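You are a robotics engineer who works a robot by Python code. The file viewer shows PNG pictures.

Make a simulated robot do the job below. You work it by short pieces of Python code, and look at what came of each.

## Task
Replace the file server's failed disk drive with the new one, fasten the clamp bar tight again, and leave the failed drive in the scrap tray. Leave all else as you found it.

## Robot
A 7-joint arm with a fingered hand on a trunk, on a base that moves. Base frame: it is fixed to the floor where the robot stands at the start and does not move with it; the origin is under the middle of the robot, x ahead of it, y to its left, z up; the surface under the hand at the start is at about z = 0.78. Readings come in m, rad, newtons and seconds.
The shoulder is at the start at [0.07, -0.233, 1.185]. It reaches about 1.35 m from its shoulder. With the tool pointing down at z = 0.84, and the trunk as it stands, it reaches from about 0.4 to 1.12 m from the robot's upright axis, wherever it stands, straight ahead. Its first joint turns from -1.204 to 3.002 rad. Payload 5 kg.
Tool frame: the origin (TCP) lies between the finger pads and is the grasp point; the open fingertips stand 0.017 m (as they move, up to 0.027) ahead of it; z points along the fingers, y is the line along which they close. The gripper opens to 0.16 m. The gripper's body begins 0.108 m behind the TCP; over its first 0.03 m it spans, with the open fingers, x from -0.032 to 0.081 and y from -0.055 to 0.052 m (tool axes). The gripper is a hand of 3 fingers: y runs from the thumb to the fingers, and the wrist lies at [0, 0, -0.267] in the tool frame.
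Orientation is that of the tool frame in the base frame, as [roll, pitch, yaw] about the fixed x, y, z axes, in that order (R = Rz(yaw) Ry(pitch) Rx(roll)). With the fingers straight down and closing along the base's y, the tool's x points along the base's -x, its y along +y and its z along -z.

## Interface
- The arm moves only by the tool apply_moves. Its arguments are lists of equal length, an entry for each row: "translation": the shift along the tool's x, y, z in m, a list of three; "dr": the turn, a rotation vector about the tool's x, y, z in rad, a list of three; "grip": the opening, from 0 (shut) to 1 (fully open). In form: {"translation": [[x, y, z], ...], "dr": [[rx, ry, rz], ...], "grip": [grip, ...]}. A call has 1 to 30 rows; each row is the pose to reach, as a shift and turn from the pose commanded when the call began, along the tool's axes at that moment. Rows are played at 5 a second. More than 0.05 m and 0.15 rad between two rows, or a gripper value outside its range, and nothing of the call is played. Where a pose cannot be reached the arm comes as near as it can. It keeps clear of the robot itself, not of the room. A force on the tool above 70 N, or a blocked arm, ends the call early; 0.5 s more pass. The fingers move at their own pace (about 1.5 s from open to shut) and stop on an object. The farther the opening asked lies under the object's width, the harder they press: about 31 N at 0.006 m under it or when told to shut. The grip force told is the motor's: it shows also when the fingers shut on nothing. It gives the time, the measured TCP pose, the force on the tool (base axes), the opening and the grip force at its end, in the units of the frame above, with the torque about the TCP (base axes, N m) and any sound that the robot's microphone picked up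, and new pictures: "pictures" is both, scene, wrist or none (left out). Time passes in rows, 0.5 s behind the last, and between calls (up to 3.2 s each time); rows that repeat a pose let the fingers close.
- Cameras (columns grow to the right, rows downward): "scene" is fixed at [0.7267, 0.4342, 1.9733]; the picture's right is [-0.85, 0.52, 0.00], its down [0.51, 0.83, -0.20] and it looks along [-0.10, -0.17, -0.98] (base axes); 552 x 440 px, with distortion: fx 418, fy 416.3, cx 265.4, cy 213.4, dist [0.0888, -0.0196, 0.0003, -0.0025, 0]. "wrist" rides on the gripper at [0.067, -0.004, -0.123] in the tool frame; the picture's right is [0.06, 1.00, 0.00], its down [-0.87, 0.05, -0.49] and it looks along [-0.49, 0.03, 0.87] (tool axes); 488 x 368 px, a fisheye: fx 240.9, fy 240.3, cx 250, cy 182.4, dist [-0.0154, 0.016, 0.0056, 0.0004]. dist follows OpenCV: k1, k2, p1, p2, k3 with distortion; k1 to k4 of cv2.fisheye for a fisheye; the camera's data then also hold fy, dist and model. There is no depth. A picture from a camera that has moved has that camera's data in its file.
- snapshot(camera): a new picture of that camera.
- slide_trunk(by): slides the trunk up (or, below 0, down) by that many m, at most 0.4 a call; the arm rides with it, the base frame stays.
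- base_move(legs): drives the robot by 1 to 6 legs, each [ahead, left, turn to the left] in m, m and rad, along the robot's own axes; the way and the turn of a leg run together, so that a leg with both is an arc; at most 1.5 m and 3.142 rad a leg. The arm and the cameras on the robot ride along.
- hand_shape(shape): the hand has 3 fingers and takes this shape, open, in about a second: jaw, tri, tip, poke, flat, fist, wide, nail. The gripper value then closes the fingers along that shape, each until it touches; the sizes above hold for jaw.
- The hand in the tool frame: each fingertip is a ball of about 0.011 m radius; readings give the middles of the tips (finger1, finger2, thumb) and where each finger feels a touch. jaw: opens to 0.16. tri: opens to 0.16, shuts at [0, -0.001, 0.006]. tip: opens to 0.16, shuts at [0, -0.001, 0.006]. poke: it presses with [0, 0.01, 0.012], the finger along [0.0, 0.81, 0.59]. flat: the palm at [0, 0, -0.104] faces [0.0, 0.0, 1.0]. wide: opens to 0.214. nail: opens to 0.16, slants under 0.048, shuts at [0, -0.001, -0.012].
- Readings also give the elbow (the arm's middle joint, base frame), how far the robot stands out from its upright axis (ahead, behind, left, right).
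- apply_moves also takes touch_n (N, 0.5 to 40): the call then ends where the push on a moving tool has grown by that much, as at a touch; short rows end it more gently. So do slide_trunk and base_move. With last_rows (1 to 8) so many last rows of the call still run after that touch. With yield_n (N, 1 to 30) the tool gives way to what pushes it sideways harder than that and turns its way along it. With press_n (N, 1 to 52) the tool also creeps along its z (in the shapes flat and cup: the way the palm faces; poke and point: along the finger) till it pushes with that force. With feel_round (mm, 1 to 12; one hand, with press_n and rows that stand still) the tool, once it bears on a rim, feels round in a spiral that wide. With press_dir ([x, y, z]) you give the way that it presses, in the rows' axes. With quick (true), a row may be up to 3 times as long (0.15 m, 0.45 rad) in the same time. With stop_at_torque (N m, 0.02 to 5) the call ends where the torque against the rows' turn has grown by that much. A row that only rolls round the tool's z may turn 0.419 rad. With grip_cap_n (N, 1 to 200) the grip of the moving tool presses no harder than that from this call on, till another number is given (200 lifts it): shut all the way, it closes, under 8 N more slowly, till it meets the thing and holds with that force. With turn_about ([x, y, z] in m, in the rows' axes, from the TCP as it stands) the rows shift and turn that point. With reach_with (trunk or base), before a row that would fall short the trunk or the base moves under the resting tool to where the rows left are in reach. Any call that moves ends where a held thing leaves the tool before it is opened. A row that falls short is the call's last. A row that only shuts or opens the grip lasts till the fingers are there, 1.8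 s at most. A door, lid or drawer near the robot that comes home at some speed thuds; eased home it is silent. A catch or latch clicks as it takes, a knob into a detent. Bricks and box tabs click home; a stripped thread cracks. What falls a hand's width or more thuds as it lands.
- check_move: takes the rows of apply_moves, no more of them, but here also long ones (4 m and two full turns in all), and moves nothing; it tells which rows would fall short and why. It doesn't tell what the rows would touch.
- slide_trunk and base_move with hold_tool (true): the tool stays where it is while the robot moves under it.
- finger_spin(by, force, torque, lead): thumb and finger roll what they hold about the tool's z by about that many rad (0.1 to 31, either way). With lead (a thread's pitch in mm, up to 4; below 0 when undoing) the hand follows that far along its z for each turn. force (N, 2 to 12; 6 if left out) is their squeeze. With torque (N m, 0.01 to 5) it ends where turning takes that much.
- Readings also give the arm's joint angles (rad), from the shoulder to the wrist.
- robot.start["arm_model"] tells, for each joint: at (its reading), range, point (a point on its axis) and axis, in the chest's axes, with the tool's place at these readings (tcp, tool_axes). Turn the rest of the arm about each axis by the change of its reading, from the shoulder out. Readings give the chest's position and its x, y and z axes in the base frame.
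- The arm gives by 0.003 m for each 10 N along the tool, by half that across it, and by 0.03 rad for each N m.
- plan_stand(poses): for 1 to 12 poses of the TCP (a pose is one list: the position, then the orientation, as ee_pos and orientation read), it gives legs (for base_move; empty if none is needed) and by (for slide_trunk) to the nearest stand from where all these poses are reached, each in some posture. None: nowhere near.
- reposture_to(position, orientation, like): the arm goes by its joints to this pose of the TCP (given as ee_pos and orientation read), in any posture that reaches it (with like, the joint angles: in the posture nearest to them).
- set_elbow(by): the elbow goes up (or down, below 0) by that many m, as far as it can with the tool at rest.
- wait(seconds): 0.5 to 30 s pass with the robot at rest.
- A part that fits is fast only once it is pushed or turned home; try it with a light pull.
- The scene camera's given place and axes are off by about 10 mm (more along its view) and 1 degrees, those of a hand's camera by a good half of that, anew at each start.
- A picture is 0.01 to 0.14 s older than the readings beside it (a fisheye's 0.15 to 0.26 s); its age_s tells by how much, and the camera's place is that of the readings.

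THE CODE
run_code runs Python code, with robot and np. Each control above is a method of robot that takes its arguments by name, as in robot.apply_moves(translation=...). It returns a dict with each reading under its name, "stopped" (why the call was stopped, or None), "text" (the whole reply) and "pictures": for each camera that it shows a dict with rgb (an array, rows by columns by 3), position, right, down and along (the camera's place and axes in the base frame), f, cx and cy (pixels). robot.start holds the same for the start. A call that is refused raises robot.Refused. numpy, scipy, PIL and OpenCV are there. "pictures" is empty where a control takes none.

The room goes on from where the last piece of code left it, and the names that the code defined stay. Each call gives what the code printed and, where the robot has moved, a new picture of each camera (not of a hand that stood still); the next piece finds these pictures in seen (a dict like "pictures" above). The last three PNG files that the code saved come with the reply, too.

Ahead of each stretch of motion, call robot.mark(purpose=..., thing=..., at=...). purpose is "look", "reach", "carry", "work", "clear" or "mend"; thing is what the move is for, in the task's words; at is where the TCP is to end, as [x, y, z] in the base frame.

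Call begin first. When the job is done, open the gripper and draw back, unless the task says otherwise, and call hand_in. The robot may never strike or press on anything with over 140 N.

Request:
begin()

```text
The code runs in /workdir/runs/start0.
t: 0.0
ee_pos: [0.4846, 0.3131, 1.0879]
orientation: [-3.141, -0.001, 3.142]
force: [0.0, 0.7, 0.3]
moment: [-0.01, 0.05, 0.02]
finger_gap: 0.1597
gripper_force: 0.1
shape: jaw
fingertips: [[0.0159, 0.09, 0.0066], [-0.0155, 0.0896, 0.0067], [0.0003, -0.0914, 0.005]]
joint angles: [2.094, -0.143, -1.489, 1.768, -1.461, 0.504, 1.962]
elbow: [0.5449, -0.115, 1.4635]
trunk travel left (down, up): [-0.575, 0.365]
robot x, y, heading: [0.0032, -0.0003, -0.005]
stands out: [0.647, 0.28, 0.414, 0.312]
chest position: [0.0047, -0.0001, 1.1845]
chest axes: [[1.0, 0.0, -0.004], [0.0, 1.0, 0.0003], [0.004, -0.0003, 1.0]]
at 0 s; pictures: scene, wrist
```

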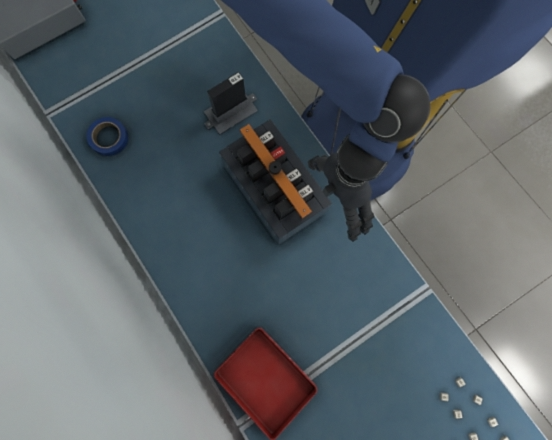

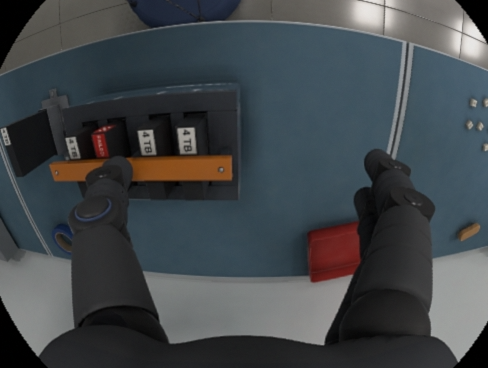

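```python
import numpy as np, cv2
from PIL import Image
print(robot.start.keys())
for k,v in robot.start.items():
    if k not in('pictures','text'): print(k, v)
for c,p in robot.start['pictures'].items():
    print(c,{k:v for k,v in p.items() if k!='rgb'})
def crop(rgb,box,s,name):
    x0,y0,x1,y1=box
    im=Image.fromarray(rgb[y0:y1,x0:x1]).resize(((x1-x0)*s,(y1-y0)*s),Image.BICUBIC); im.save(name)
P0=robot.start['pictures']
crop(P0['scene']['rgb'],(190,60,350,260),6,'a.png')
crop(P0['wrist']['rgb'],(0,70,260,220),5,'b.png')
```

```text
dict_keys(['stopped', 'text', 't', 'ee_pos', 'orientation', 'force', 'moment', 'finger_gap', 'gripper_force', 'shape', 'fingertips', 'joint angles', 'elbow', 'trunk travel left (down, up)', 'robot x, y, heading', 'stands out', 'chest position', 'chest axes', 'pictures', 'arm_model'])
stopped None
t 0.0
ee_pos [0.4846, 0.3131, 1.0879]
orientation [-3.141, -0.001, 3.142]
force [0.0, 0.7, 0.3]
moment [-0.01, 0.05, 0.02]
finger_gap 0.1597
gripper_force 0.1
shape jaw
fingertips [[0.0159, 0.09, 0.0066], [-0.0155, 0.0896, 0.0067], [0.0003, -0.0914, 0.005]]
joint angles [2.094, -0.143, -1.489, 1.768, -1.461, 0.504, 1.962]
elbow [0.5449, -0.115, 1.4635]
trunk travel left (down, up) [-0.575, 0.365]
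robot x, y, heading [0.0032, -0.0003, -0.005]
stands out [0.647, 0.28, 0.414, 0.312]
chest position [0.0047, -0.0001, 1.1845]
chest axes [[1.0, 0.0, -0.004], [0.0, 1.0, 0.0003], [0.004, -0.0003, 1.0]]
arm_model {'at': [2.09474, -0.14277, -1.48842, 1.76854, -1.46084, 0.5044, 1.9614], 'range': [[-1.15192, 2.96706], [-0.40143, 2.56563], [-2.56563, 2.56563], [0.03491, 2.51327], [-1.46608, 1.46608], [-2.00713, 2.00713], [-3.00197, 3.00197]], 'point': [[0.0653, -0.1449, 0.0008], [0.0653, -0.2328, 0.0009], [0.2093, -0.2088, 0.0849], [0.5393, -0.1157, 0.2809], [0.4302, 0.2953, 0.2574], [0.4729, 0.3126, 0.1752], [0.4733, 0.3126, 0.1202]], 'axis': [[0.0, -1.0, 0.0003], [0.5038, -0.0003, -0.8638], [0.8551, 0.1425, 0.4986], [-0.4919, -0.0811, 0.8668], [0.8062, 0.3335, 0.4887], [-0.3807, 0.9247, -0.0029], [0.0068, -0.0004, -1.0]], 'slides': [False, False, False, False, False, False, False], 'tcp': [0.4747, 0.3125, -0.0915], 'tool_axes': [[-1.0, 0.0, -0.0068], [0.0, 1.0, -0.0004], [0.0068, -0.0004, -1.0]]}
scene {'position': array([0.7267, 0.4342, 1.9733]), 'right': array([-0.8517,  0.5241,  0.    ]), 'down': array([ 0.5136,  0.8346, -0.1991]), 'along': array([-0.1043, -0.1696, -0.98  ]), 'f': 418.0, 'cx': 265.4, 'cy': 213.4, 'fy': 416.3, 'dist': array([ 0.0888, -0.0196,  0.0003, -0.0025,  0.    ]), 'model': 'radial', 'age_s': 0.073}
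wrist {'position': array([0.4165, 0.3071, 1.2117]), 'right': array([-6.160e-02,  9.981e-01,  5.000e-04]), 'down': array([0.8698, 0.0534, 0.4906]), 'along': array([ 0.4896,  0.0308, -0.8714]), 'f': 240.9, 'cx': 250.0, 'cy': 182.4, 'fy': 240.3, 'dist': array([-0.0154,  0.016 ,  0.0056,  0.0004]), 'model': 'fisheye', 'age_s': 0.201}
at 0 s; pictures: a.png, b.png
```

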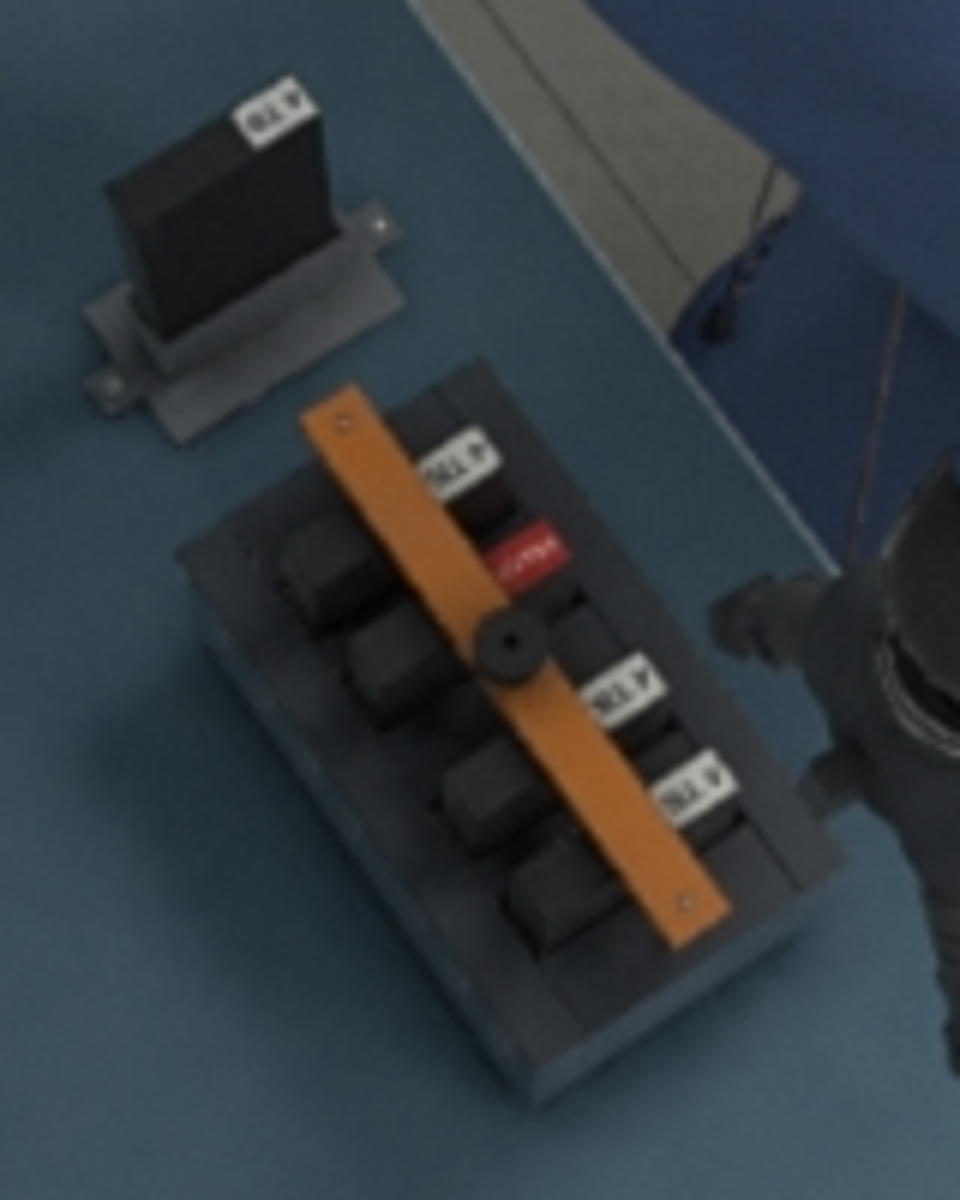

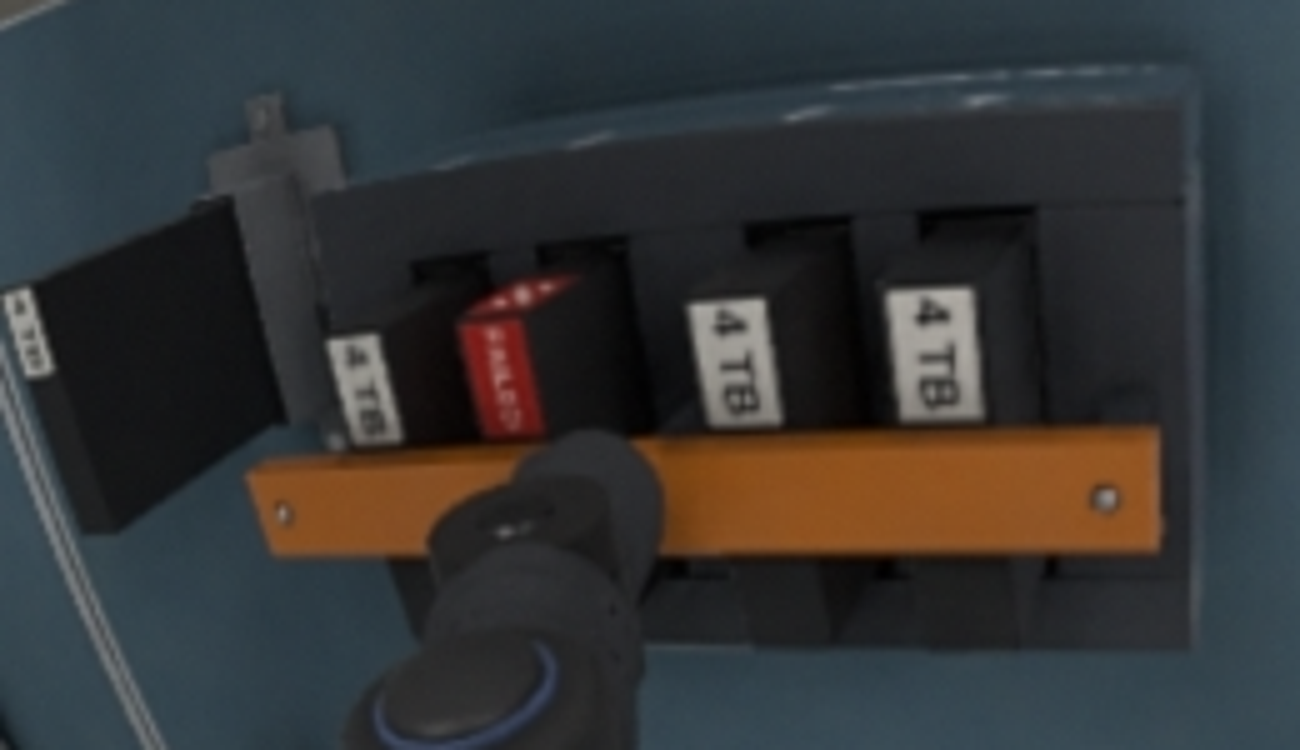

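```python
from scipy.spatial.transform import Rotation as Rot
from scipy.optimize import least_squares
np.set_printoptions(precision=4,suppress=True)
def Kmat(p): return np.array([[p['f'],0,p['cx']],[0,p['fy'],p['cy']],[0,0,1.]])
def Rc(p): return np.array([p['right'],p['down'],p['along']]).T
def ray(p,uv):
    uv=np.array(uv,float).reshape(-1,1,2)
    if p['model']=='fisheye': n=cv2.fisheye.undistortPoints(uv,Kmat(p),np.array(p['dist'],float))
    else: n=cv2.undistortPoints(uv,Kmat(p),np.array(p['dist'],float))
    n=n.reshape(-1,2); d=np.c_[n,np.ones(len(n))]@Rc(p).T
    d/=np.linalg.norm(d,axis=1)[:,None]
    return d[0] if len(d)==1 else d
def proj(p,X):
    X=np.array(X,float).reshape(-1,3); c=(X-p['position'])@Rc(p)
    if p['model']=='fisheye':
        r=np.hypot(c[:,0],c[:,1])+1e-12; th=np.arctan2(r,c[:,2]); k=p['dist']
        td=th*(1+k[0]*th**2+k[1]*th**4+k[2]*th**6+k[3]*th**8)
        u=np.c_[p['f']*td*c[:,0]/r+p['cx'],p['fy']*td*c[:,1]/r+p['cy']]
    else:
        u=cv2.projectPoints(c.reshape(-1,1,3),np.zeros(3),np.zeros(3),Kmat(p),np.array(p['dist'],float))[0].reshape(-1,2)
    return u[0] if len(u)==1 else u
def onz(p,uv,z):
    d=ray(p,uv); o=np.array(p['position'])
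    if d.ndim==1: return o+d*(z-o[2])/d[2]
    return o+d*((z-o[2])/d[:,2])[:,None]
def tri(obs):
    A=np.zeros((3,3));b=np.zeros(3)
    for p,uv in obs:
        d=ray(p,uv);M=np.eye(3)-np.outer(d,d);A+=M;b+=M@p['position']
    X=np.linalg.solve(A,b)
    return X,[np.round(proj(p,X)-uv,1) for p,uv in obs]
def cp(x,y,box,s): return (box[0]+(x+.5)/s-.5, box[1]+(y+.5)/s-.5)
S0=P0['scene'];W0=P0['wrist']
a=lambda x,y:cp(x,y,(190,60),6); b=lambda x,y:cp(x,y,(0,70),5)
pairs={'pinR':((343,422),(283,513)),'pinL':((686,902),(1105,497)),
'barLn':((732,908),(1158,427)),'barLf':((676,950),(1160,552)),'barRn':((352,383),(247,474)),'barRf':((299,416),(272,556)),
'lab4 nL':((738,787),(975,287)),'lab4 nR':((716,750),(886,290)),'lab3 nL':((667,688),(766,298)),'lab3 nR':((645,652),(689,303)),
'red nL':((571,555),(523,319)),'red nR':((549,519),(460,324)),'lab1 nL':((501,461),(380,335)),'lab1 nR':((479,425),(328,340)),
'box nL':((845,865),(1187,98)),'box fL':((537,1075),(1192,648)),'box nR':((478,355),(313,197)),
'new nL':((319,109),(33,287)),'newlab fL':((254,148),(53,375)),'new fL':((135,228),(117,532)),'standscrew':((380,225),(264,116))}
for k,(u,v) in pairs.items():
    print(k,*tri([(S0,a(*u)),(W0,b(*v))]))
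```

```text
pinR [0.5464 0.0532 0.9834] [array([ 0.2, -1.2]), array([1.8, 1. ])]
pinL [0.5353 0.2923 0.9715] [array([-2.4, -3.5]), array([ 9.4, -0.3])]
barLn [0.52   0.3034 0.965 ] [array([-2.6, -3.4]), array([ 9.6, -0.7])]
barLf [0.5497 0.3057 0.9685] [array([-2.8, -3.7]), array([10. , -0.7])]
barRn [0.5347 0.0409 0.9829] [array([ 0.2, -0.8]), array([1.2, 0.7])]
barRf [0.5608 0.0412 0.9825] [array([ 0.2, -1.1]), array([1.6, 0.8])]
lab4 nL [0.4891 0.2633 0.9711] [array([-1.6, -3.5]), array([9.2, 0.7])]
lab4 nR [0.4888 0.2464 0.9787] [array([-1.3, -3.9]), array([9.6, 1.6])]
lab3 nL [0.4912 0.2162 0.9783] [array([-0.5, -3. ]), array([6.6, 1.7])]
lab3 nR [0.4912 0.1998 0.9832] [array([-0.3, -3. ]), array([6.4, 2.1])]
red nL [0.4949 0.1504 0.98  ] [array([ 0.1, -1.8]), array([3.3, 1.5])]
red nR [0.4948 0.1333 0.9828] [array([ 0.2, -1.7]), array([3. , 1.6])]
lab1 nL [0.4981 0.1008 0.9776] [array([ 0.2, -1. ]), array([1.7, 1. ])]
lab1 nR [0.4982 0.0833 0.9795] [array([ 0.2, -0.9]), array([1.4, 0.9])]
box nL [0.4544 0.3044 0.898 ] [array([-2.9, -3.2]), array([ 8.9, -1.1])]
box fL [0.619  0.3129 0.9027] [array([-2.8, -3.5]), array([ 7.6, -0.7])]
box nR [0.4704 0.0382 0.9291] [array([ 0.2, -0.5]), array([0.7, 0.5])]
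new nL [ 0.4796 -0.0824  0.9577] [array([-0.4,  0.8]), array([-1. , -0.9])]
newlab fL [ 0.5117 -0.0825  0.9579] [array([-0.1,  0.1]), array([-0.1, -0.1])]
new fL [ 0.5735 -0.0802  0.9532] [array([ 0. , -0.2]), array([0.2, 0.2])]
standscrew [ 0.4525 -0.0815  0.8283] [array([-0.1,  0.1]), array([-0.1, -0.1])]
at 0 s; pictures: none, as the robot has not moved
```

```python
def avg(cam,n=6):
    ps=[robot.snapshot(camera=cam)['pictures'][cam] for _ in range(n)]
    p=dict(ps[-1]); p['rgb']=np.mean([q['rgb'].astype(float) for q in ps],0).round().astype(np.uint8); return p
S0=avg('scene');W0=avg('wrist')
print({k:v for k,v in W0.items() if k!='rgb'})
def crop(rgb,box,s,name,g=1.0,pts=None):
    x0,y0,x1,y1=box
    im=cv2.resize(rgb[y0:y1,x0:x1],None,fx=s,fy=s,interpolation=cv2.INTER_CUBIC)
    im=(255*(im/255.)**g).astype(np.uint8)
    if pts is not None:
        for u in np.array(pts).reshape(-1,2):
            c=(int(round((u[0]-x0+.5)*s-.5)),int(round((u[1]-y0+.5)*s-.5)))
            cv2.drawMarker(im,c,(0,255,0),cv2.MARKER_CROSS,9,1)
    Image.fromarray(im).save(name)
crop(S0['rgb'],(0,0,552,440),2,'a.png',.7)
crop(W0['rgb'],(0,0,488,368),3,'b.png',.7)
crop(S0['rgb'],(215,115,385,250),8,'c.png',.6)
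```

```text
{'position': array([0.4165, 0.3071, 1.2117]), 'right': array([-0.0616,  0.9981,  0.0005]), 'down': array([0.8698, 0.0534, 0.4906]), 'along': array([ 0.4896,  0.0308, -0.8714]), 'f': 240.9, 'cx': 250.0, 'cy': 182.4, 'fy': 240.3, 'dist': array([-0.0154,  0.016 ,  0.0056,  0.0004]), 'model': 'fisheye', 'age_s': 0.201}
at 0 s; pictures: a.png, b.png, c.png
```

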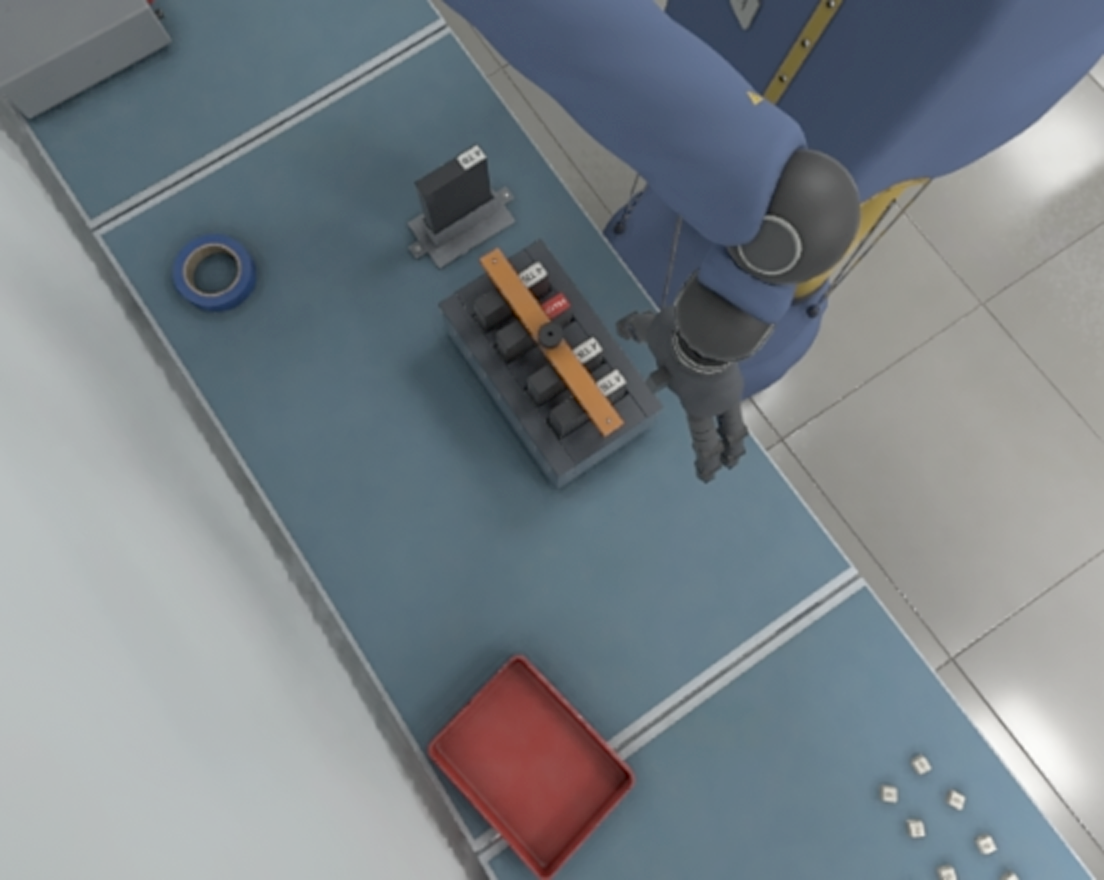

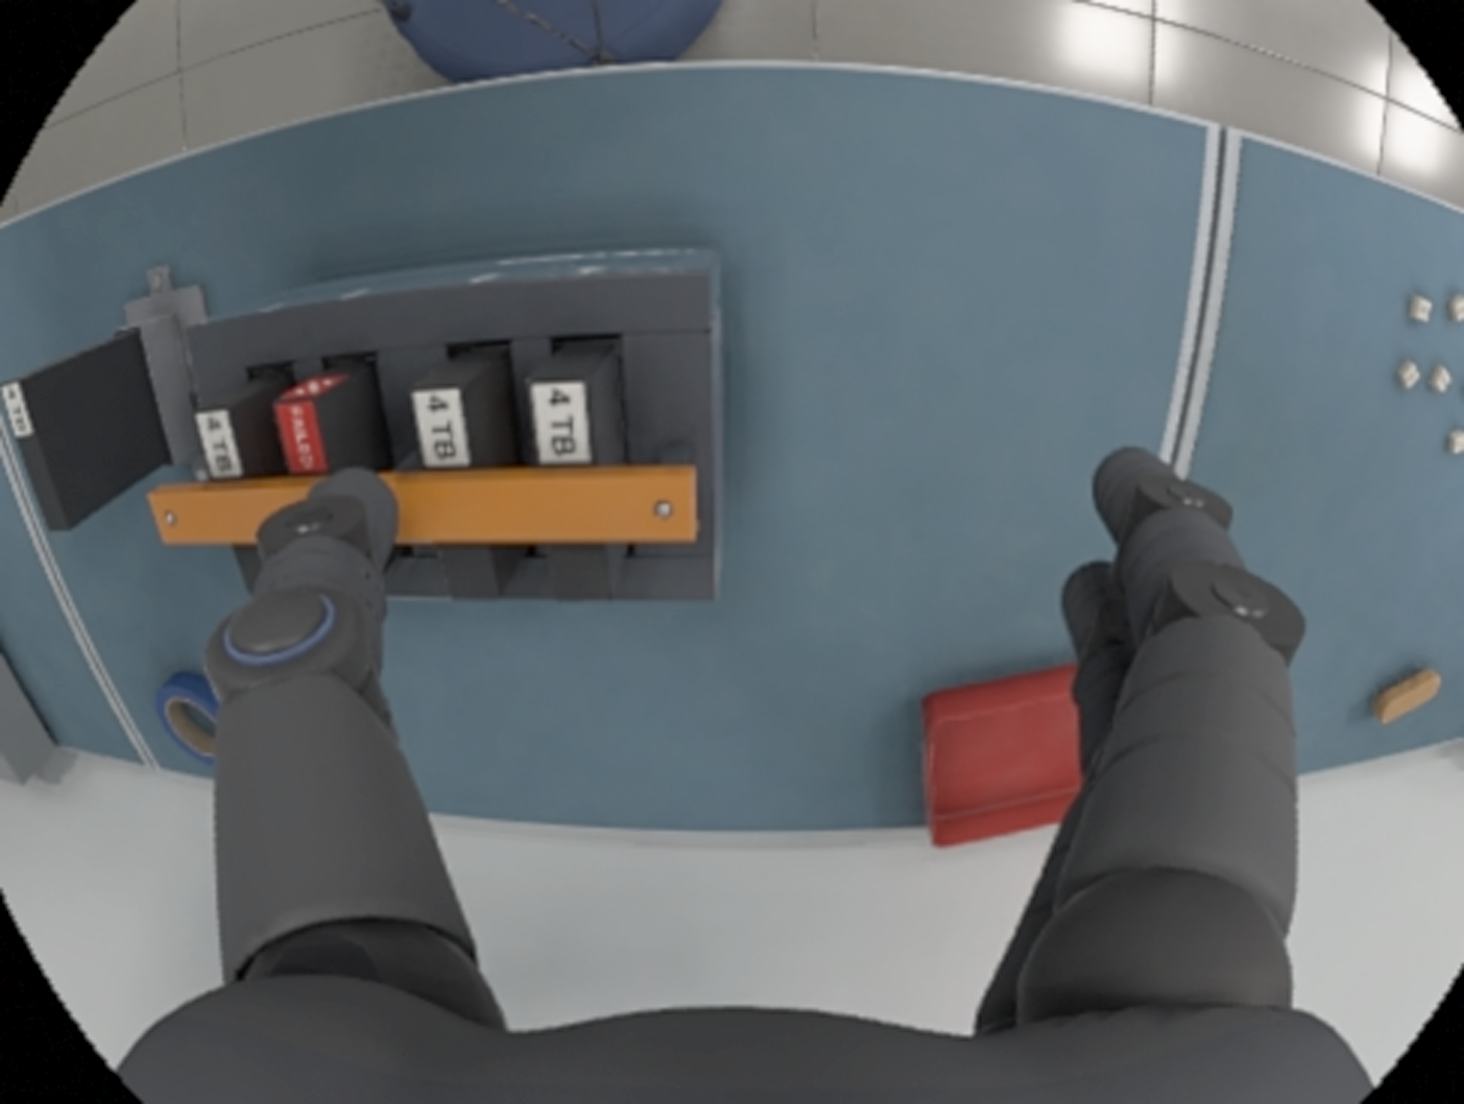

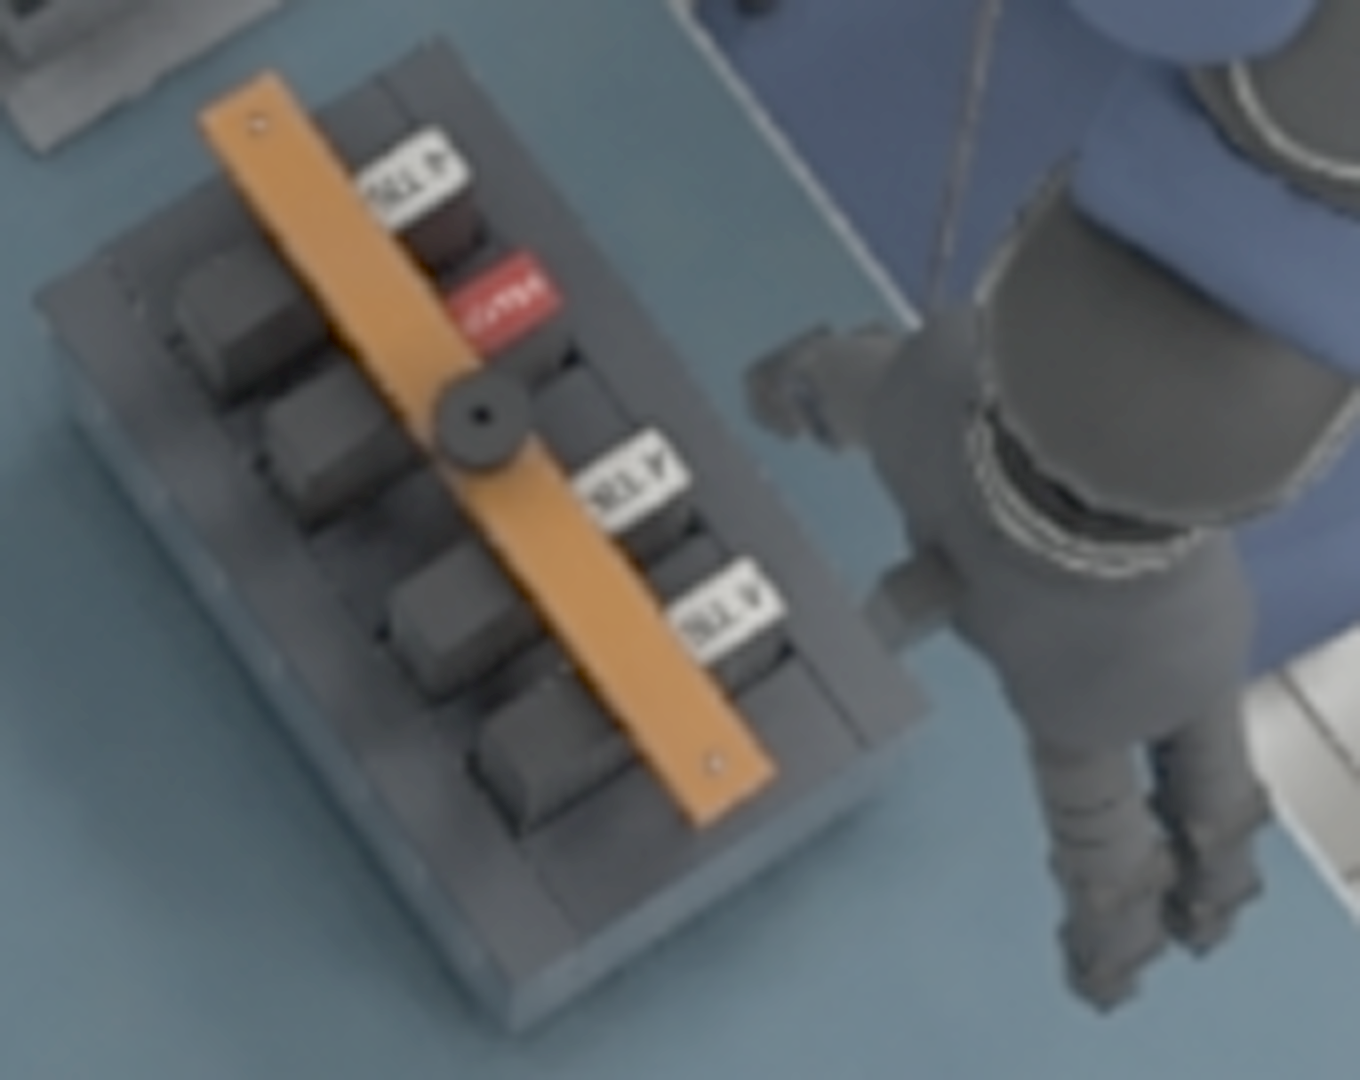

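```python
def Rof(o): return Rot.from_euler('xyz',o).as_matrix()
st=robot.start
R0=Rof(st['orientation']);p0=np.array(st['ee_pos'])
tips=p0+np.array(st['fingertips'])@R0.T
print(tips, proj(W0,tips), proj(S0,tips))
print('cam in tool',R0.T@(W0['position']-p0), R0.T@Rc(W0))
def ballpts(p,X,r=0.011,n=24):
    d=X-p['position'];d/=np.linalg.norm(d);e1=np.cross(d,[1,0,0]);e1/=np.linalg.norm(e1);e2=np.cross(d,e1)
    t=np.linspace(0,2*np.pi,n,endpoint=False)
    return proj(p,X+r*(np.outer(np.cos(t),e1)+np.outer(np.sin(t),e2)))
crop(W0['rgb'],(70,135,160,215),10,'a.png',.6,ballpts(W0,tips[2]))
crop(W0['rgb'],(340,135,430,225),10,'b.png',.6,np.r_[ballpts(W0,tips[0]),ballpts(W0,tips[1])])
crop(S0['rgb'],(295,140,385,250),10,'c.png',.6,np.r_[ballpts(S0,tips[0],n=10),ballpts(S0,tips[1],n=10),ballpts(S0,tips[2],n=10)])
```

```text
[[0.4687 0.4031 1.0813]
 [0.5001 0.4027 1.0811]
 [0.4843 0.2217 1.083 ]] [[388.2573 162.2772]
 [374.6058 201.3125]
 [115.6683 169.3384]] [[359.4964 222.2124]
 [347.2515 229.5478]
 [307.9969 157.768 ]]
cam in tool [ 0.0682 -0.006  -0.1237] [[ 0.0612 -0.8693 -0.4905]
 [ 0.9981  0.0528  0.0311]
 [-0.001  -0.4915  0.8709]]
at 0 s; pictures: a.png, b.png, c.png
```

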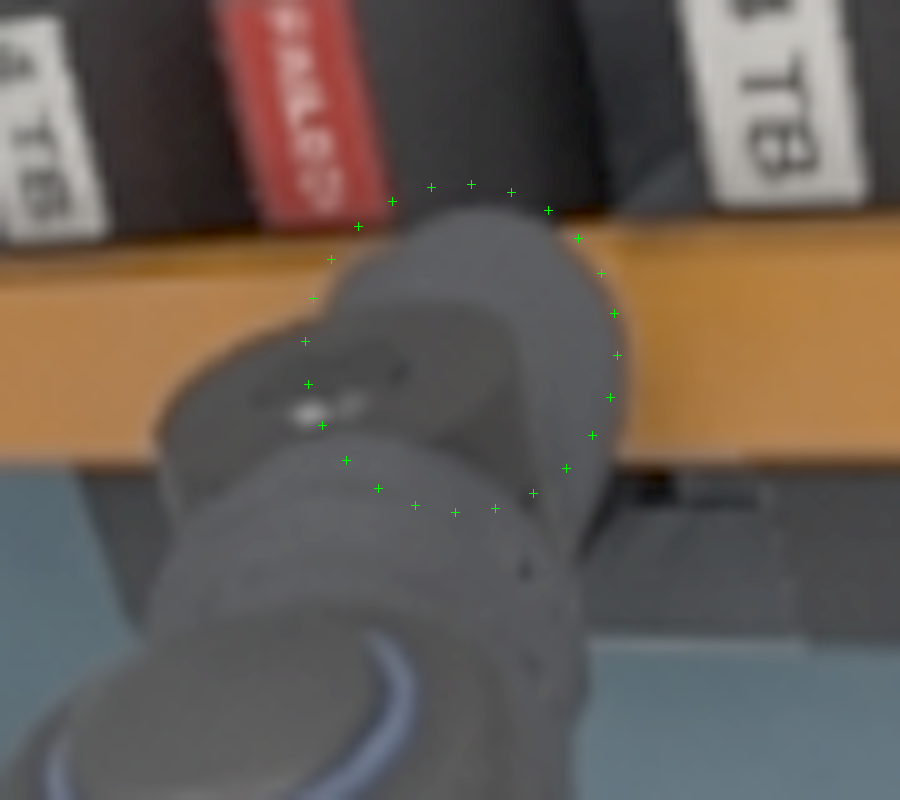

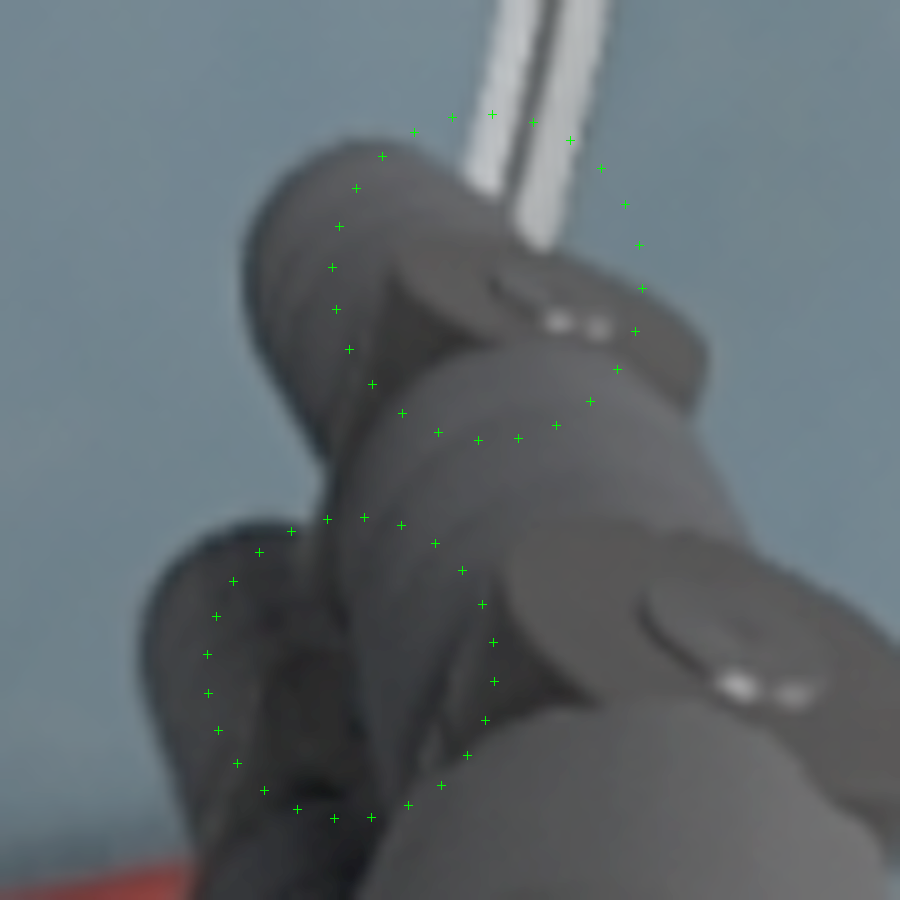

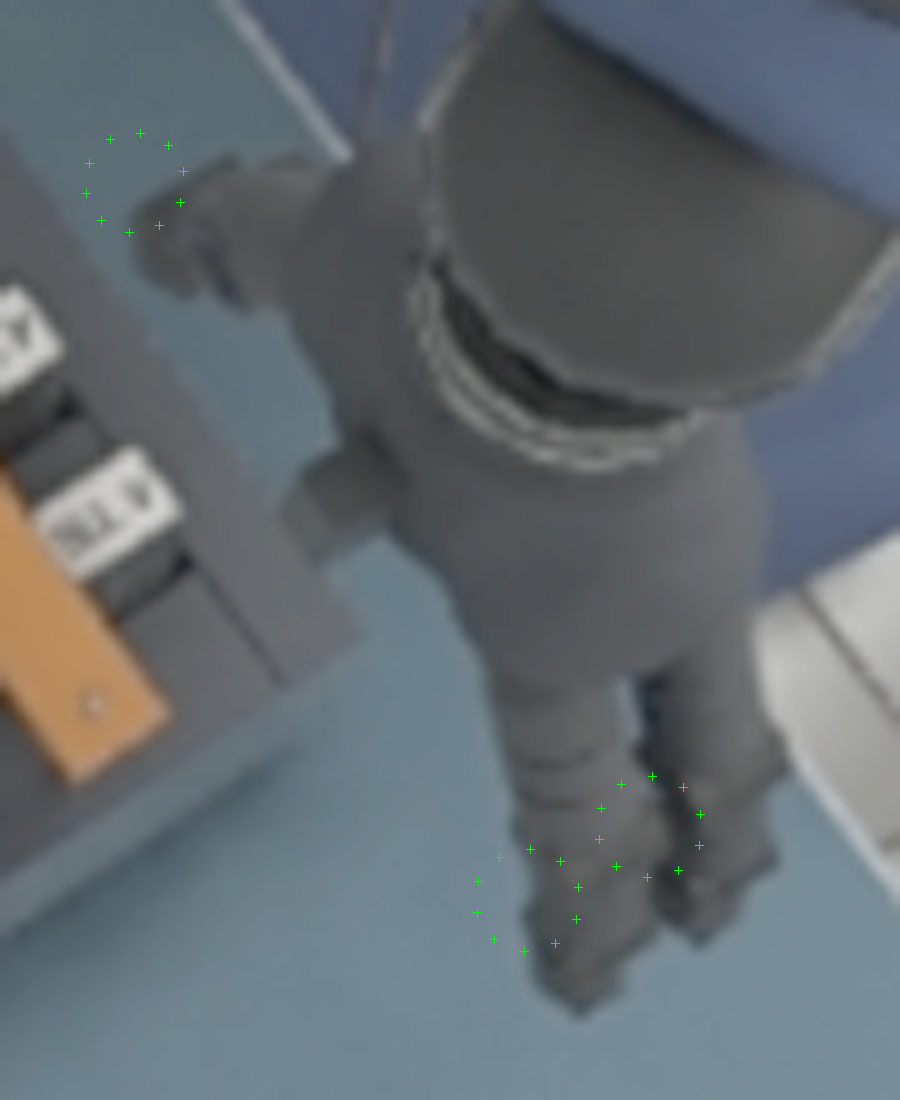

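```python
CT_nom=None
def adj(p,d):
    q=dict(p);R=Rc(p);Rn=R@Rot.from_rotvec(d[3:]).as_matrix()
    q['position']=np.array(p['position'])+R@d[:3];q['right'],q['down'],q['along']=Rn.T;return q
a2=lambda x,y:cp(x,y,(0,0),2); b3=lambda x,y:cp(x,y,(0,0),3)
obsS={k:a(*u) for k,(u,v) in pairs.items()}; obsW={k:b(*v) for k,(u,v) in pairs.items()}
obsS.update({'t_frontL':a2(860,577),'t_backR':a2(95,230),'die1':a2(921,765),'die2':a2(889,794),'die3':a2(956,800),'die4':a2(916,829),'traynR':a2(519,655),'trayfR':a2(428,748)})
obsW.update({'t_frontL':b3(1224,125),'t_backR':b3(152,768),'die1':b3(1420,308),'die2':b3(1408,375),'die4':b3(1440,378),'traynR':b3(922,695),'trayfR':b3(935,846)})
keys=[k for k in obsS if k in obsW]
X0=np.array([tri([(S0,obsS[k]),(W0,obsW[k])])[0] for k in keys])
tipW=[(379.0,163.5),(367.5,201.3),(117.3,170.5)]
tipS=[(364.5,228.7),(352.4,236.0),(312.6,164.0)]
def res(v):
    S=adj(S0,v[:6]);W=adj(W0,v[6:12]);X=v[12:].reshape(-1,3);D=dict(zip(keys,X))
    r=[v[:3]/[.008,.008,.015],v[3:6]/.012,v[6:9]/.005,v[9:12]/.007]
    r+=[((proj(S,X)-np.array([obsS[k] for k in keys]))/.4).ravel(),((proj(W,X)-np.array([obsW[k] for k in keys]))/.5).ravel()]
    r+=[((proj(W,tips)-tipW)/1.5).ravel(),((proj(S,tips)-tipS)/1.2).ravel()]
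    for grp in (['barLn','barLf','barRn','barRf'],['pinL','pinR'],[k for k in keys if k[:3] in('lab','red')],['box nL','box fL','box nR'],['t_frontL','t_backR'],['die1','die2','die4'],['new nL','newlab fL','new fL']):
        z=np.array([D[k][2] for k in grp]);r.append((z-z.mean())/.0005)
    r.append([(D['t_frontL'][2]-.78)/.008,(D['die1'][2]-D['t_frontL'][2]-.014)/.004])
    return np.concatenate(r)
sol=least_squares(res,np.r_[np.zeros(12),X0.ravel()],loss='soft_l1',f_scale=2)
print(sol.cost,sol.x[:12]);dS=sol.x[:6];dW=sol.x[6:12]
for k,x in zip(keys,sol.x[12:].reshape(-1,3)):print(k,x)
S=adj(S0,dS);W=adj(W0,dW)
print(proj(W,tips)-tipW,proj(S,tips)-tipS)
for z in (.97,.98,.99):print('knob',onz(S,cp(482,413,(215,115),8),z),onz(S,cp(482-47,413,(215,115),8),z)-onz(S,cp(482+47,413,(215,115),8),z))
print('tray',onz(S,[a2(519,655),a2(428,748),a2(545,880),a2(636,778)],.82))
```

```text
26.131925095667963 [-0.004  -0.0028  0.0067  0.0101 -0.0064 -0.0151  0.0021  0.0008 -0.0068
  0.009   0.0051  0.0055]
pinR [0.5506 0.0308 0.9666]
pinL [0.536  0.284  0.9666]
barLn [0.5191 0.2957 0.9649]
barLf [0.5504 0.2975 0.9652]
barRn [0.5385 0.0173 0.9652]
barRf [0.5659 0.0184 0.9653]
lab4 nL [0.4891 0.2523 0.9568]
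lab4 nR [0.4897 0.2319 0.957 ]
lab3 nL [0.4921 0.2006 0.9568]
lab3 nR [0.4927 0.1807 0.957 ]
red nL [0.4964 0.1297 0.9568]
red nR [0.4967 0.1096 0.957 ]
lab1 nL [0.4997 0.0783 0.9567]
lab1 nR [0.5001 0.0585 0.9569]
box nL [0.452  0.2965 0.8985]
box fL [0.6196 0.3053 0.8988]
box nR [0.4695 0.0077 0.8986]
new nL [ 0.4805 -0.1142  0.9366]
newlab fL [ 0.5141 -0.1137  0.9368]
new fL [ 0.5785 -0.1063  0.9366]
standscrew [ 0.4491 -0.1232  0.7856]
t_frontL [0.3175 0.6229 0.7761]
t_backR [ 1.0056 -0.3858  0.7762]
die1 [0.3978 0.8525 0.7902]
die2 [0.4543 0.8603 0.7903]
die4 [0.4492 0.9093 0.7902]
traynR [0.7789 0.4731 0.7846]
trayfR [0.9342 0.5112 0.8203]
[[ 0.3405 -0.4466]
 [-0.6422 -0.2858]
 [-0.3845  0.9187]] [[ 0.2648  0.578 ]
 [-0.1096  0.4982]
 [ 0.9463 -0.4552]]
knob [0.54   0.1516 0.97  ] [ 0.0252 -0.015   0.    ]
knob [0.5418 0.1544 0.98  ] [ 0.025  -0.0148  0.    ]
knob [0.5437 0.1572 0.99  ] [ 0.0247 -0.0147  0.    ]
tray [[0.777  0.4726 0.82  ]
 [0.9344 0.511  0.82  ]
 [0.8829 0.7169 0.82  ]
 [0.7245 0.6769 0.82  ]]
at 0 s; pictures: none, as the robot has not moved
```

```python
def Rd(psi,tilt=0):
    return Rot.from_euler('z',psi,degrees=True).as_matrix()@np.diag([-1.,1,-1])@Rot.from_euler('y',tilt,degrees=True).as_matrix()
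cmd={'p':p0.copy(),'R':Rd(0),'g':1.0}
def rows_for(poses):
    T=[];D=[];G=[]
    for p,R,g in poses:
        T.append((cmd['R'].T@(np.array(p)-cmd['p'])).tolist());D.append(Rot.from_matrix(cmd['R'].T@R).as_rotvec().tolist());G.append(float(g))
    return dict(translation=T,dr=D,grip=G)
def chk(poses):
    r=robot.check_move(**rows_for(poses));print(r['text']);return r
for psi in (3.3,93.3,-86.7):
    print('---',psi)
    r=chk([([.543,.157,1.06],Rd(psi),1),([.543,.157,.97],Rd(psi),1),([.546,.12,.935],Rd(psi),1),([.546,.12,1.12],Rd(psi),1),([.53,-.12,1.12],Rd(psi),1),([.53,-.12,.92],Rd(psi),1)])
print(r.keys())
def eul(R): return Rot.from_matrix(R).as_euler('xyz').tolist()
for psi,t in ((-75.6,70),(-75.6,0),(104.4,70),(104.4,0),(104.4,-70)):
    R=Rd(psi,t);print(psi,t,R[:,2],R[:,0],robot.plan_stand(poses=[[.84,.55,.85]+eul(R)])['text'])
```

```text
--- 3.3
every row is in reach
fingertips at the last pose, as now bent (base frame): [[0.508, -0.032, 0.915], [0.537, -0.03, 0.915], [0.533, -0.213, 0.917]]
--- 93.3
every row is in reach
fingertips at the last pose, as now bent (base frame): [[0.439, -0.141, 0.915], [0.437, -0.111, 0.915], [0.62, -0.116, 0.917]]
--- -86.7
would fall short: row 1, 2, 3, 4, 5, 6 (row 1: joint 5, 7 at its end (1 is at the shoulder); short by 0.044 m and 0.401 rad; another posture of the arm reaches the last pose; with reach_with the robot looks for a place from which the rows are in reach)
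fingertips at the last pose, as now bent (base frame): [[0.617, -0.101, 0.915], [0.618, -0.131, 0.915], [0.436, -0.126, 0.917]]
dict_keys(['stopped', 'text', 'would fall short', 'fingertips at the last pose, as now bent (base frame)', 'pictures'])
-75.6 70 [-0.2337  0.9102 -0.342 ] [-0.0851  0.3313  0.9397] legs: [[0.15, 0.075, 0.0]]
by: 0.0
-75.6 0 [ 0.  0. -1.] [-0.2487  0.9686  0.    ] legs: [[0.15, 0.225, 0.0]]
by: 0.0
104.4 70 [ 0.2337 -0.9102 -0.342 ] [ 0.0851 -0.3313  0.9397] legs: [[0.075, 0.15, 0.0], [0.0, 0.0, 1.047]]
by: 0.0
104.4 0 [ 0.  0. -1.] [ 0.2487 -0.9686  0.    ] legs: [[0.15, 0.225, 0.0]]
by: 0.0
104.4 -70 [-0.2337  0.9102 -0.342 ] [ 0.0851 -0.3313 -0.9397] legs: [[0.15, 0.075, 0.0]]
by: 0.0
at 0 s; pictures: scene, wrist
```

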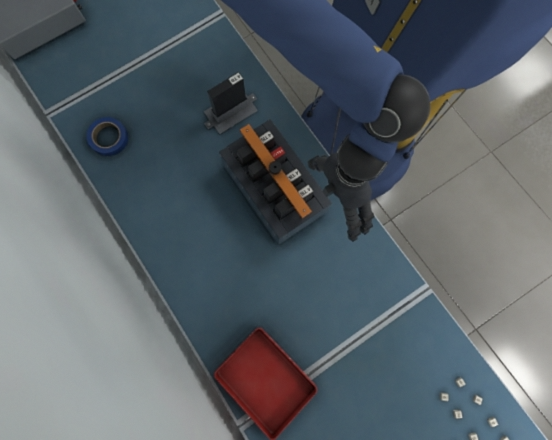

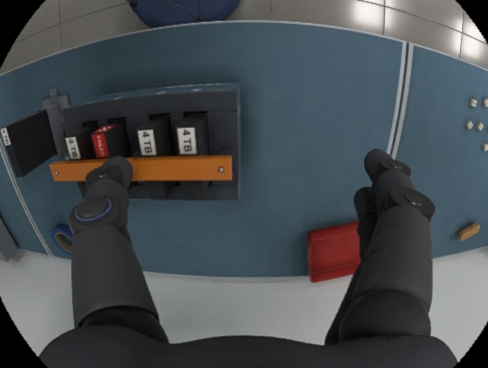

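```python
print('edge',onz(S,[a2(445,25),a2(545,160),a2(650,297),a2(860,577),a2(1090,875)],.777))
print('back',onz(S,[a2(25,118),a2(95,230),a2(480,850)],.777))
am=st['arm_model'];q0=np.array(am['at']);PT=np.array(am['point']);AX=np.array(am['axis']);RG=np.array(am['range'])
TA=np.array(am['tool_axes']).T
def fk(q,chest=np.array([0.0047,0,1.1845]),yaw=0):
    R=np.eye(3);t=np.zeros(3);el=None
    for i in range(7):
        Ri=Rot.from_rotvec(AX[i]/np.linalg.norm(AX[i])*(q[i]-q0[i])).as_matrix()
        if i==3: el=R@PT[3]+t
        t=t+R@(PT[i]-Ri@PT[i]);R=R@Ri
    B=Rot.from_euler('z',yaw).as_matrix()
    return B@(R@np.array(am['tcp'])+t)+chest,B@R@TA,B@el+chest
def ik(p,R,qi,chest,yaw=0,w=.02):
    mid=RG.mean(1);half=(RG[:,1]-RG[:,0])/2
    def f(q):
        a_,b_,_=fk(q,chest,yaw)
        return np.r_[(a_-p)*100,Rot.from_matrix(b_.T@R).as_rotvec()*30,w*(q-qi),.05*((q-mid)/half)**3]
    s=least_squares(f,np.clip(qi,RG[:,0]+1e-3,RG[:,1]-1e-3),bounds=(RG[:,0],RG[:,1]))
    return s.x,np.linalg.norm(s.fun[:6]),fk(s.x,chest,yaw)[2]
for dy in (0.3,0.4):
  for psi in (-86.7,93.3):
    ch=np.array([0.0047,dy,1.1845]);print('dy',dy,'psi',psi)
    q,e,el=ik(p0,Rd(0),q0,ch);print('hold',q,round(e,2),el)
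    for nm,p,R in (('mid',[.52,.2,1.08],Rd(psi/2)),('knob',[.543,.157,.975],Rd(psi)),('up',[.546,.12,1.12],Rd(psi)),('tray',[.84,.55,.85],Rd(-75.6,70) if psi<0 else Rd(104.4)),('up',[.546,.12,1.12],Rd(psi)),('new',[.53,-.11,.92],Rd(psi)),('new',[.53,-.11,1.12],Rd(psi))):
        q,e,el=ik(np.array(p),R,q,ch);print(nm,q,round(e,2),el)
poses=[[.543,.157,.975]+eul(Rd(-86.7)),[.546,.12,1.12]+eul(Rd(-86.7)),[.53,-.11,.92]+eul(Rd(-86.7)),[.53,-.11,1.12]+eul(Rd(-86.7)),[.84,.55,.85]+eul(Rd(-75.6,70)),[.82,.6,.95]+eul(Rd(-75.6,30))]
print(robot.plan_stand(poses=poses)['text'])
```

```text
edge [[ 0.3837 -0.4262  0.777 ]
 [ 0.366  -0.1466  0.777 ]
 [ 0.3457  0.1264  0.777 ]
 [ 0.3188  0.623   0.777 ]
 [ 0.2928  1.0594  0.777 ]]
back [[ 1.0151 -0.5993  0.777 ]
 [ 1.006  -0.3842  0.777 ]
 [ 0.9431  0.6554  0.777 ]]
dy 0.3 psi -86.7
hold [ 2.3625  0.3899 -1.8019  2.282  -1.1275  0.6044  1.9441] 0.0 [ 0.4493 -0.1122  1.5605]
mid [ 2.4144  0.5813 -1.9532  2.3147 -1.1699  0.5852  2.4733] 0.0 [ 0.4038 -0.2119  1.5425]
knob [ 1.9676  0.7347 -1.6927  2.2863 -1.4661  0.3576  3.002 ] 2.83 [ 0.4785 -0.2815  1.3537]
up [ 2.4923  0.7076 -2.0186  2.256  -1.2869  0.6453  2.9969] 0.0 [ 0.3529 -0.2719  1.5343]
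tray [ 1.2501  0.3182 -1.388   1.2601 -0.7458  0.6467  2.3917] 0.0 [ 0.59   -0.0734  1.0222]
up [ 2.4877  0.7091 -2.0125  2.2558 -1.292   0.6444  2.9964] 0.0 [ 0.354  -0.2726  1.5328]
new [ 2.3323  1.175  -2.2616  2.3148 -1.4095  0.221   2.5725] 0.0 [ 0.262  -0.4397  1.3369]
new [ 2.8103  1.0083 -2.4381  2.2164 -1.4661  0.6038  2.4795] 0.0 [ 0.1999 -0.3948  1.4794]
dy 0.3 psi 93.3
hold [ 2.3625  0.3899 -1.8019  2.282  -1.1275  0.6044  1.9441] 0.0 [ 0.4493 -0.1122  1.5605]
mid [ 2.4244  0.5779 -1.9659  2.315  -1.1578  0.5867  0.9037] 0.0 [ 0.4011 -0.2104  1.5461]
knob [ 2.2722  0.6342 -2.066   2.3415 -1.1502  0.3662  0.0161] 0.0 [ 0.4409 -0.2388  1.4779]
up [ 2.5314  0.6928 -2.0715  2.2579 -1.2415  0.6528 -0.14  ] 0.0 [ 0.343  -0.266   1.5477]
tray [ 1.8861 -0.2005 -2.1281  1.1367 -1.1192  0.5383 -0.4493] 0.0 [0.5927 0.2104 1.3373]
up [ 2.5312  0.6929 -2.0713  2.2579 -1.2417  0.6528 -0.14  ] 0.0 [ 0.343  -0.266   1.5476]
new [ 2.3413  1.172  -2.2735  2.3151 -1.4036  0.2219 -0.5685] 0.0 [ 0.2617 -0.4391  1.3392]
new [ 2.8102  1.0083 -2.4379  2.2166 -1.4661  0.6038 -0.6619] 0.0 [ 0.2    -0.3948  1.4794]
dy 0.4 psi -86.7
hold [ 2.4082  0.5789 -1.8692  2.3721 -1.1779  0.6107  1.8103] 0.0 [ 0.4046 -0.1098  1.5433]
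mid [ 2.485   0.7591 -2.0568  2.3517 -1.249   0.5824  2.283 ] 0.0 [ 0.3452 -0.1951  1.5168]
knob [ 2.3165  0.8332 -2.1344  2.3582 -1.2449  0.3558  2.9563] 0.0 [ 0.3773 -0.2269  1.4442]
up [ 2.6094  0.8467 -2.1865  2.2548 -1.3477  0.6352  2.783 ] 0.0 [ 0.2878 -0.233   1.5158]
tray [ 1.2624  0.4622 -1.413   1.3344 -0.7485  0.722   2.3717] 0.0 [ 0.5672 -0.05    1.0355]
up [ 2.5831  0.8581 -2.1495  2.2536 -1.3755  0.6302  2.7806] 0.0 [ 0.2933 -0.237   1.5072]
new [ 2.5637  1.2973 -2.5089  2.2051 -1.4661  0.2083  2.3145] 0.0 [ 0.1894 -0.3674  1.3145]
new [ 2.8682  1.0643 -2.5656  2.1364 -1.4661  0.525   2.3325] 4.98 [ 0.1776 -0.3138  1.4571]
dy 0.4 psi 93.3
hold [ 2.4082  0.5789 -1.8692  2.3721 -1.1779  0.6107  1.8103] 0.0 [ 0.4046 -0.1098  1.5433]
mid [ 2.4898  0.7572 -2.0632  2.3519 -1.2437  0.583   0.7127] 0.0 [ 0.3441 -0.1943  1.5184]
knob [ 2.3275  0.8284 -2.1494  2.3585 -1.2335  0.357  -0.1844] 0.0 [ 0.376  -0.2252  1.4484]
up [ 2.6175  0.8429 -2.198   2.2552 -1.3388  0.6367 -0.3576] 0.0 [ 0.286  -0.2317  1.5185]
tray [ 1.9092 -0.0231 -2.1202  1.3267 -1.1037  0.4625 -0.4577] 0.0 [0.6047 0.2123 1.3552]
up [ 2.618   0.8427 -2.1987  2.2553 -1.3382  0.6368 -0.3576] 0.0 [ 0.2859 -0.2316  1.5187]
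new [ 2.5636  1.2972 -2.5088  2.2053 -1.4661  0.2083 -0.8269] 0.0 [ 0.1894 -0.3674  1.3145]
new [ 2.8682  1.0642 -2.5656  2.1366 -1.4661  0.5251 -0.8088] 4.98 [ 0.1776 -0.3138  1.4571]
legs: [[0.075, 0.225, 0.0]]
by: 0.1
at 0 s; pictures: scene, wrist
```

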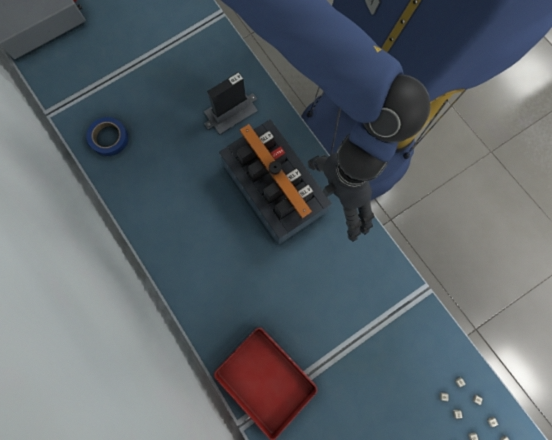

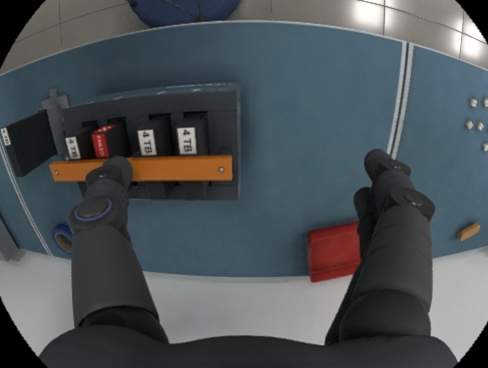

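```python
def show(r):
    print({k:r[k] for k in r if k not in('pictures','text','chest axes','stands out','trunk travel left (down, up)')})
robot.mark(purpose='reach',thing='thumb nut of the clamp bar',at=[0.543,0.157,0.98])
r=robot.base_move(legs=[[0,0.28,0]],hold_tool=True)
print(r['text'])
```

```text
t: 6.0
ee_pos: [0.4841, 0.3076, 1.0889]
orientation: [-3.141, -0.001, 3.14]
force: [0.1, 1.0, 0.3]
moment: [0.0, -0.04, -0.02]
finger_gap: 0.1597
gripper_force: 0.1
shape: jaw
fingertips: [[0.0159, 0.09, 0.0066], [-0.0155, 0.0896, 0.0067], [0.0003, -0.0914, 0.005]]
joint angles: [2.089, 0.361, -1.468, 2.253, -1.468, 0.552, 1.946]
elbow: [0.5359, -0.1226, 1.4565]
trunk travel left (down, up): [-0.575, 0.365]
robot x, y, heading: [0.0014, 0.2765, -0.003]
stands out: [0.638, 0.28, 0.28, 0.481]
chest position: [0.0048, 0.2734, 1.1861]
chest axes: [[1.0, -0.0023, -0.004], [0.0023, 1.0, 0.0019], [0.0039, -0.0019, 1.0]]
at 6 s; pictures: scene, wrist
```

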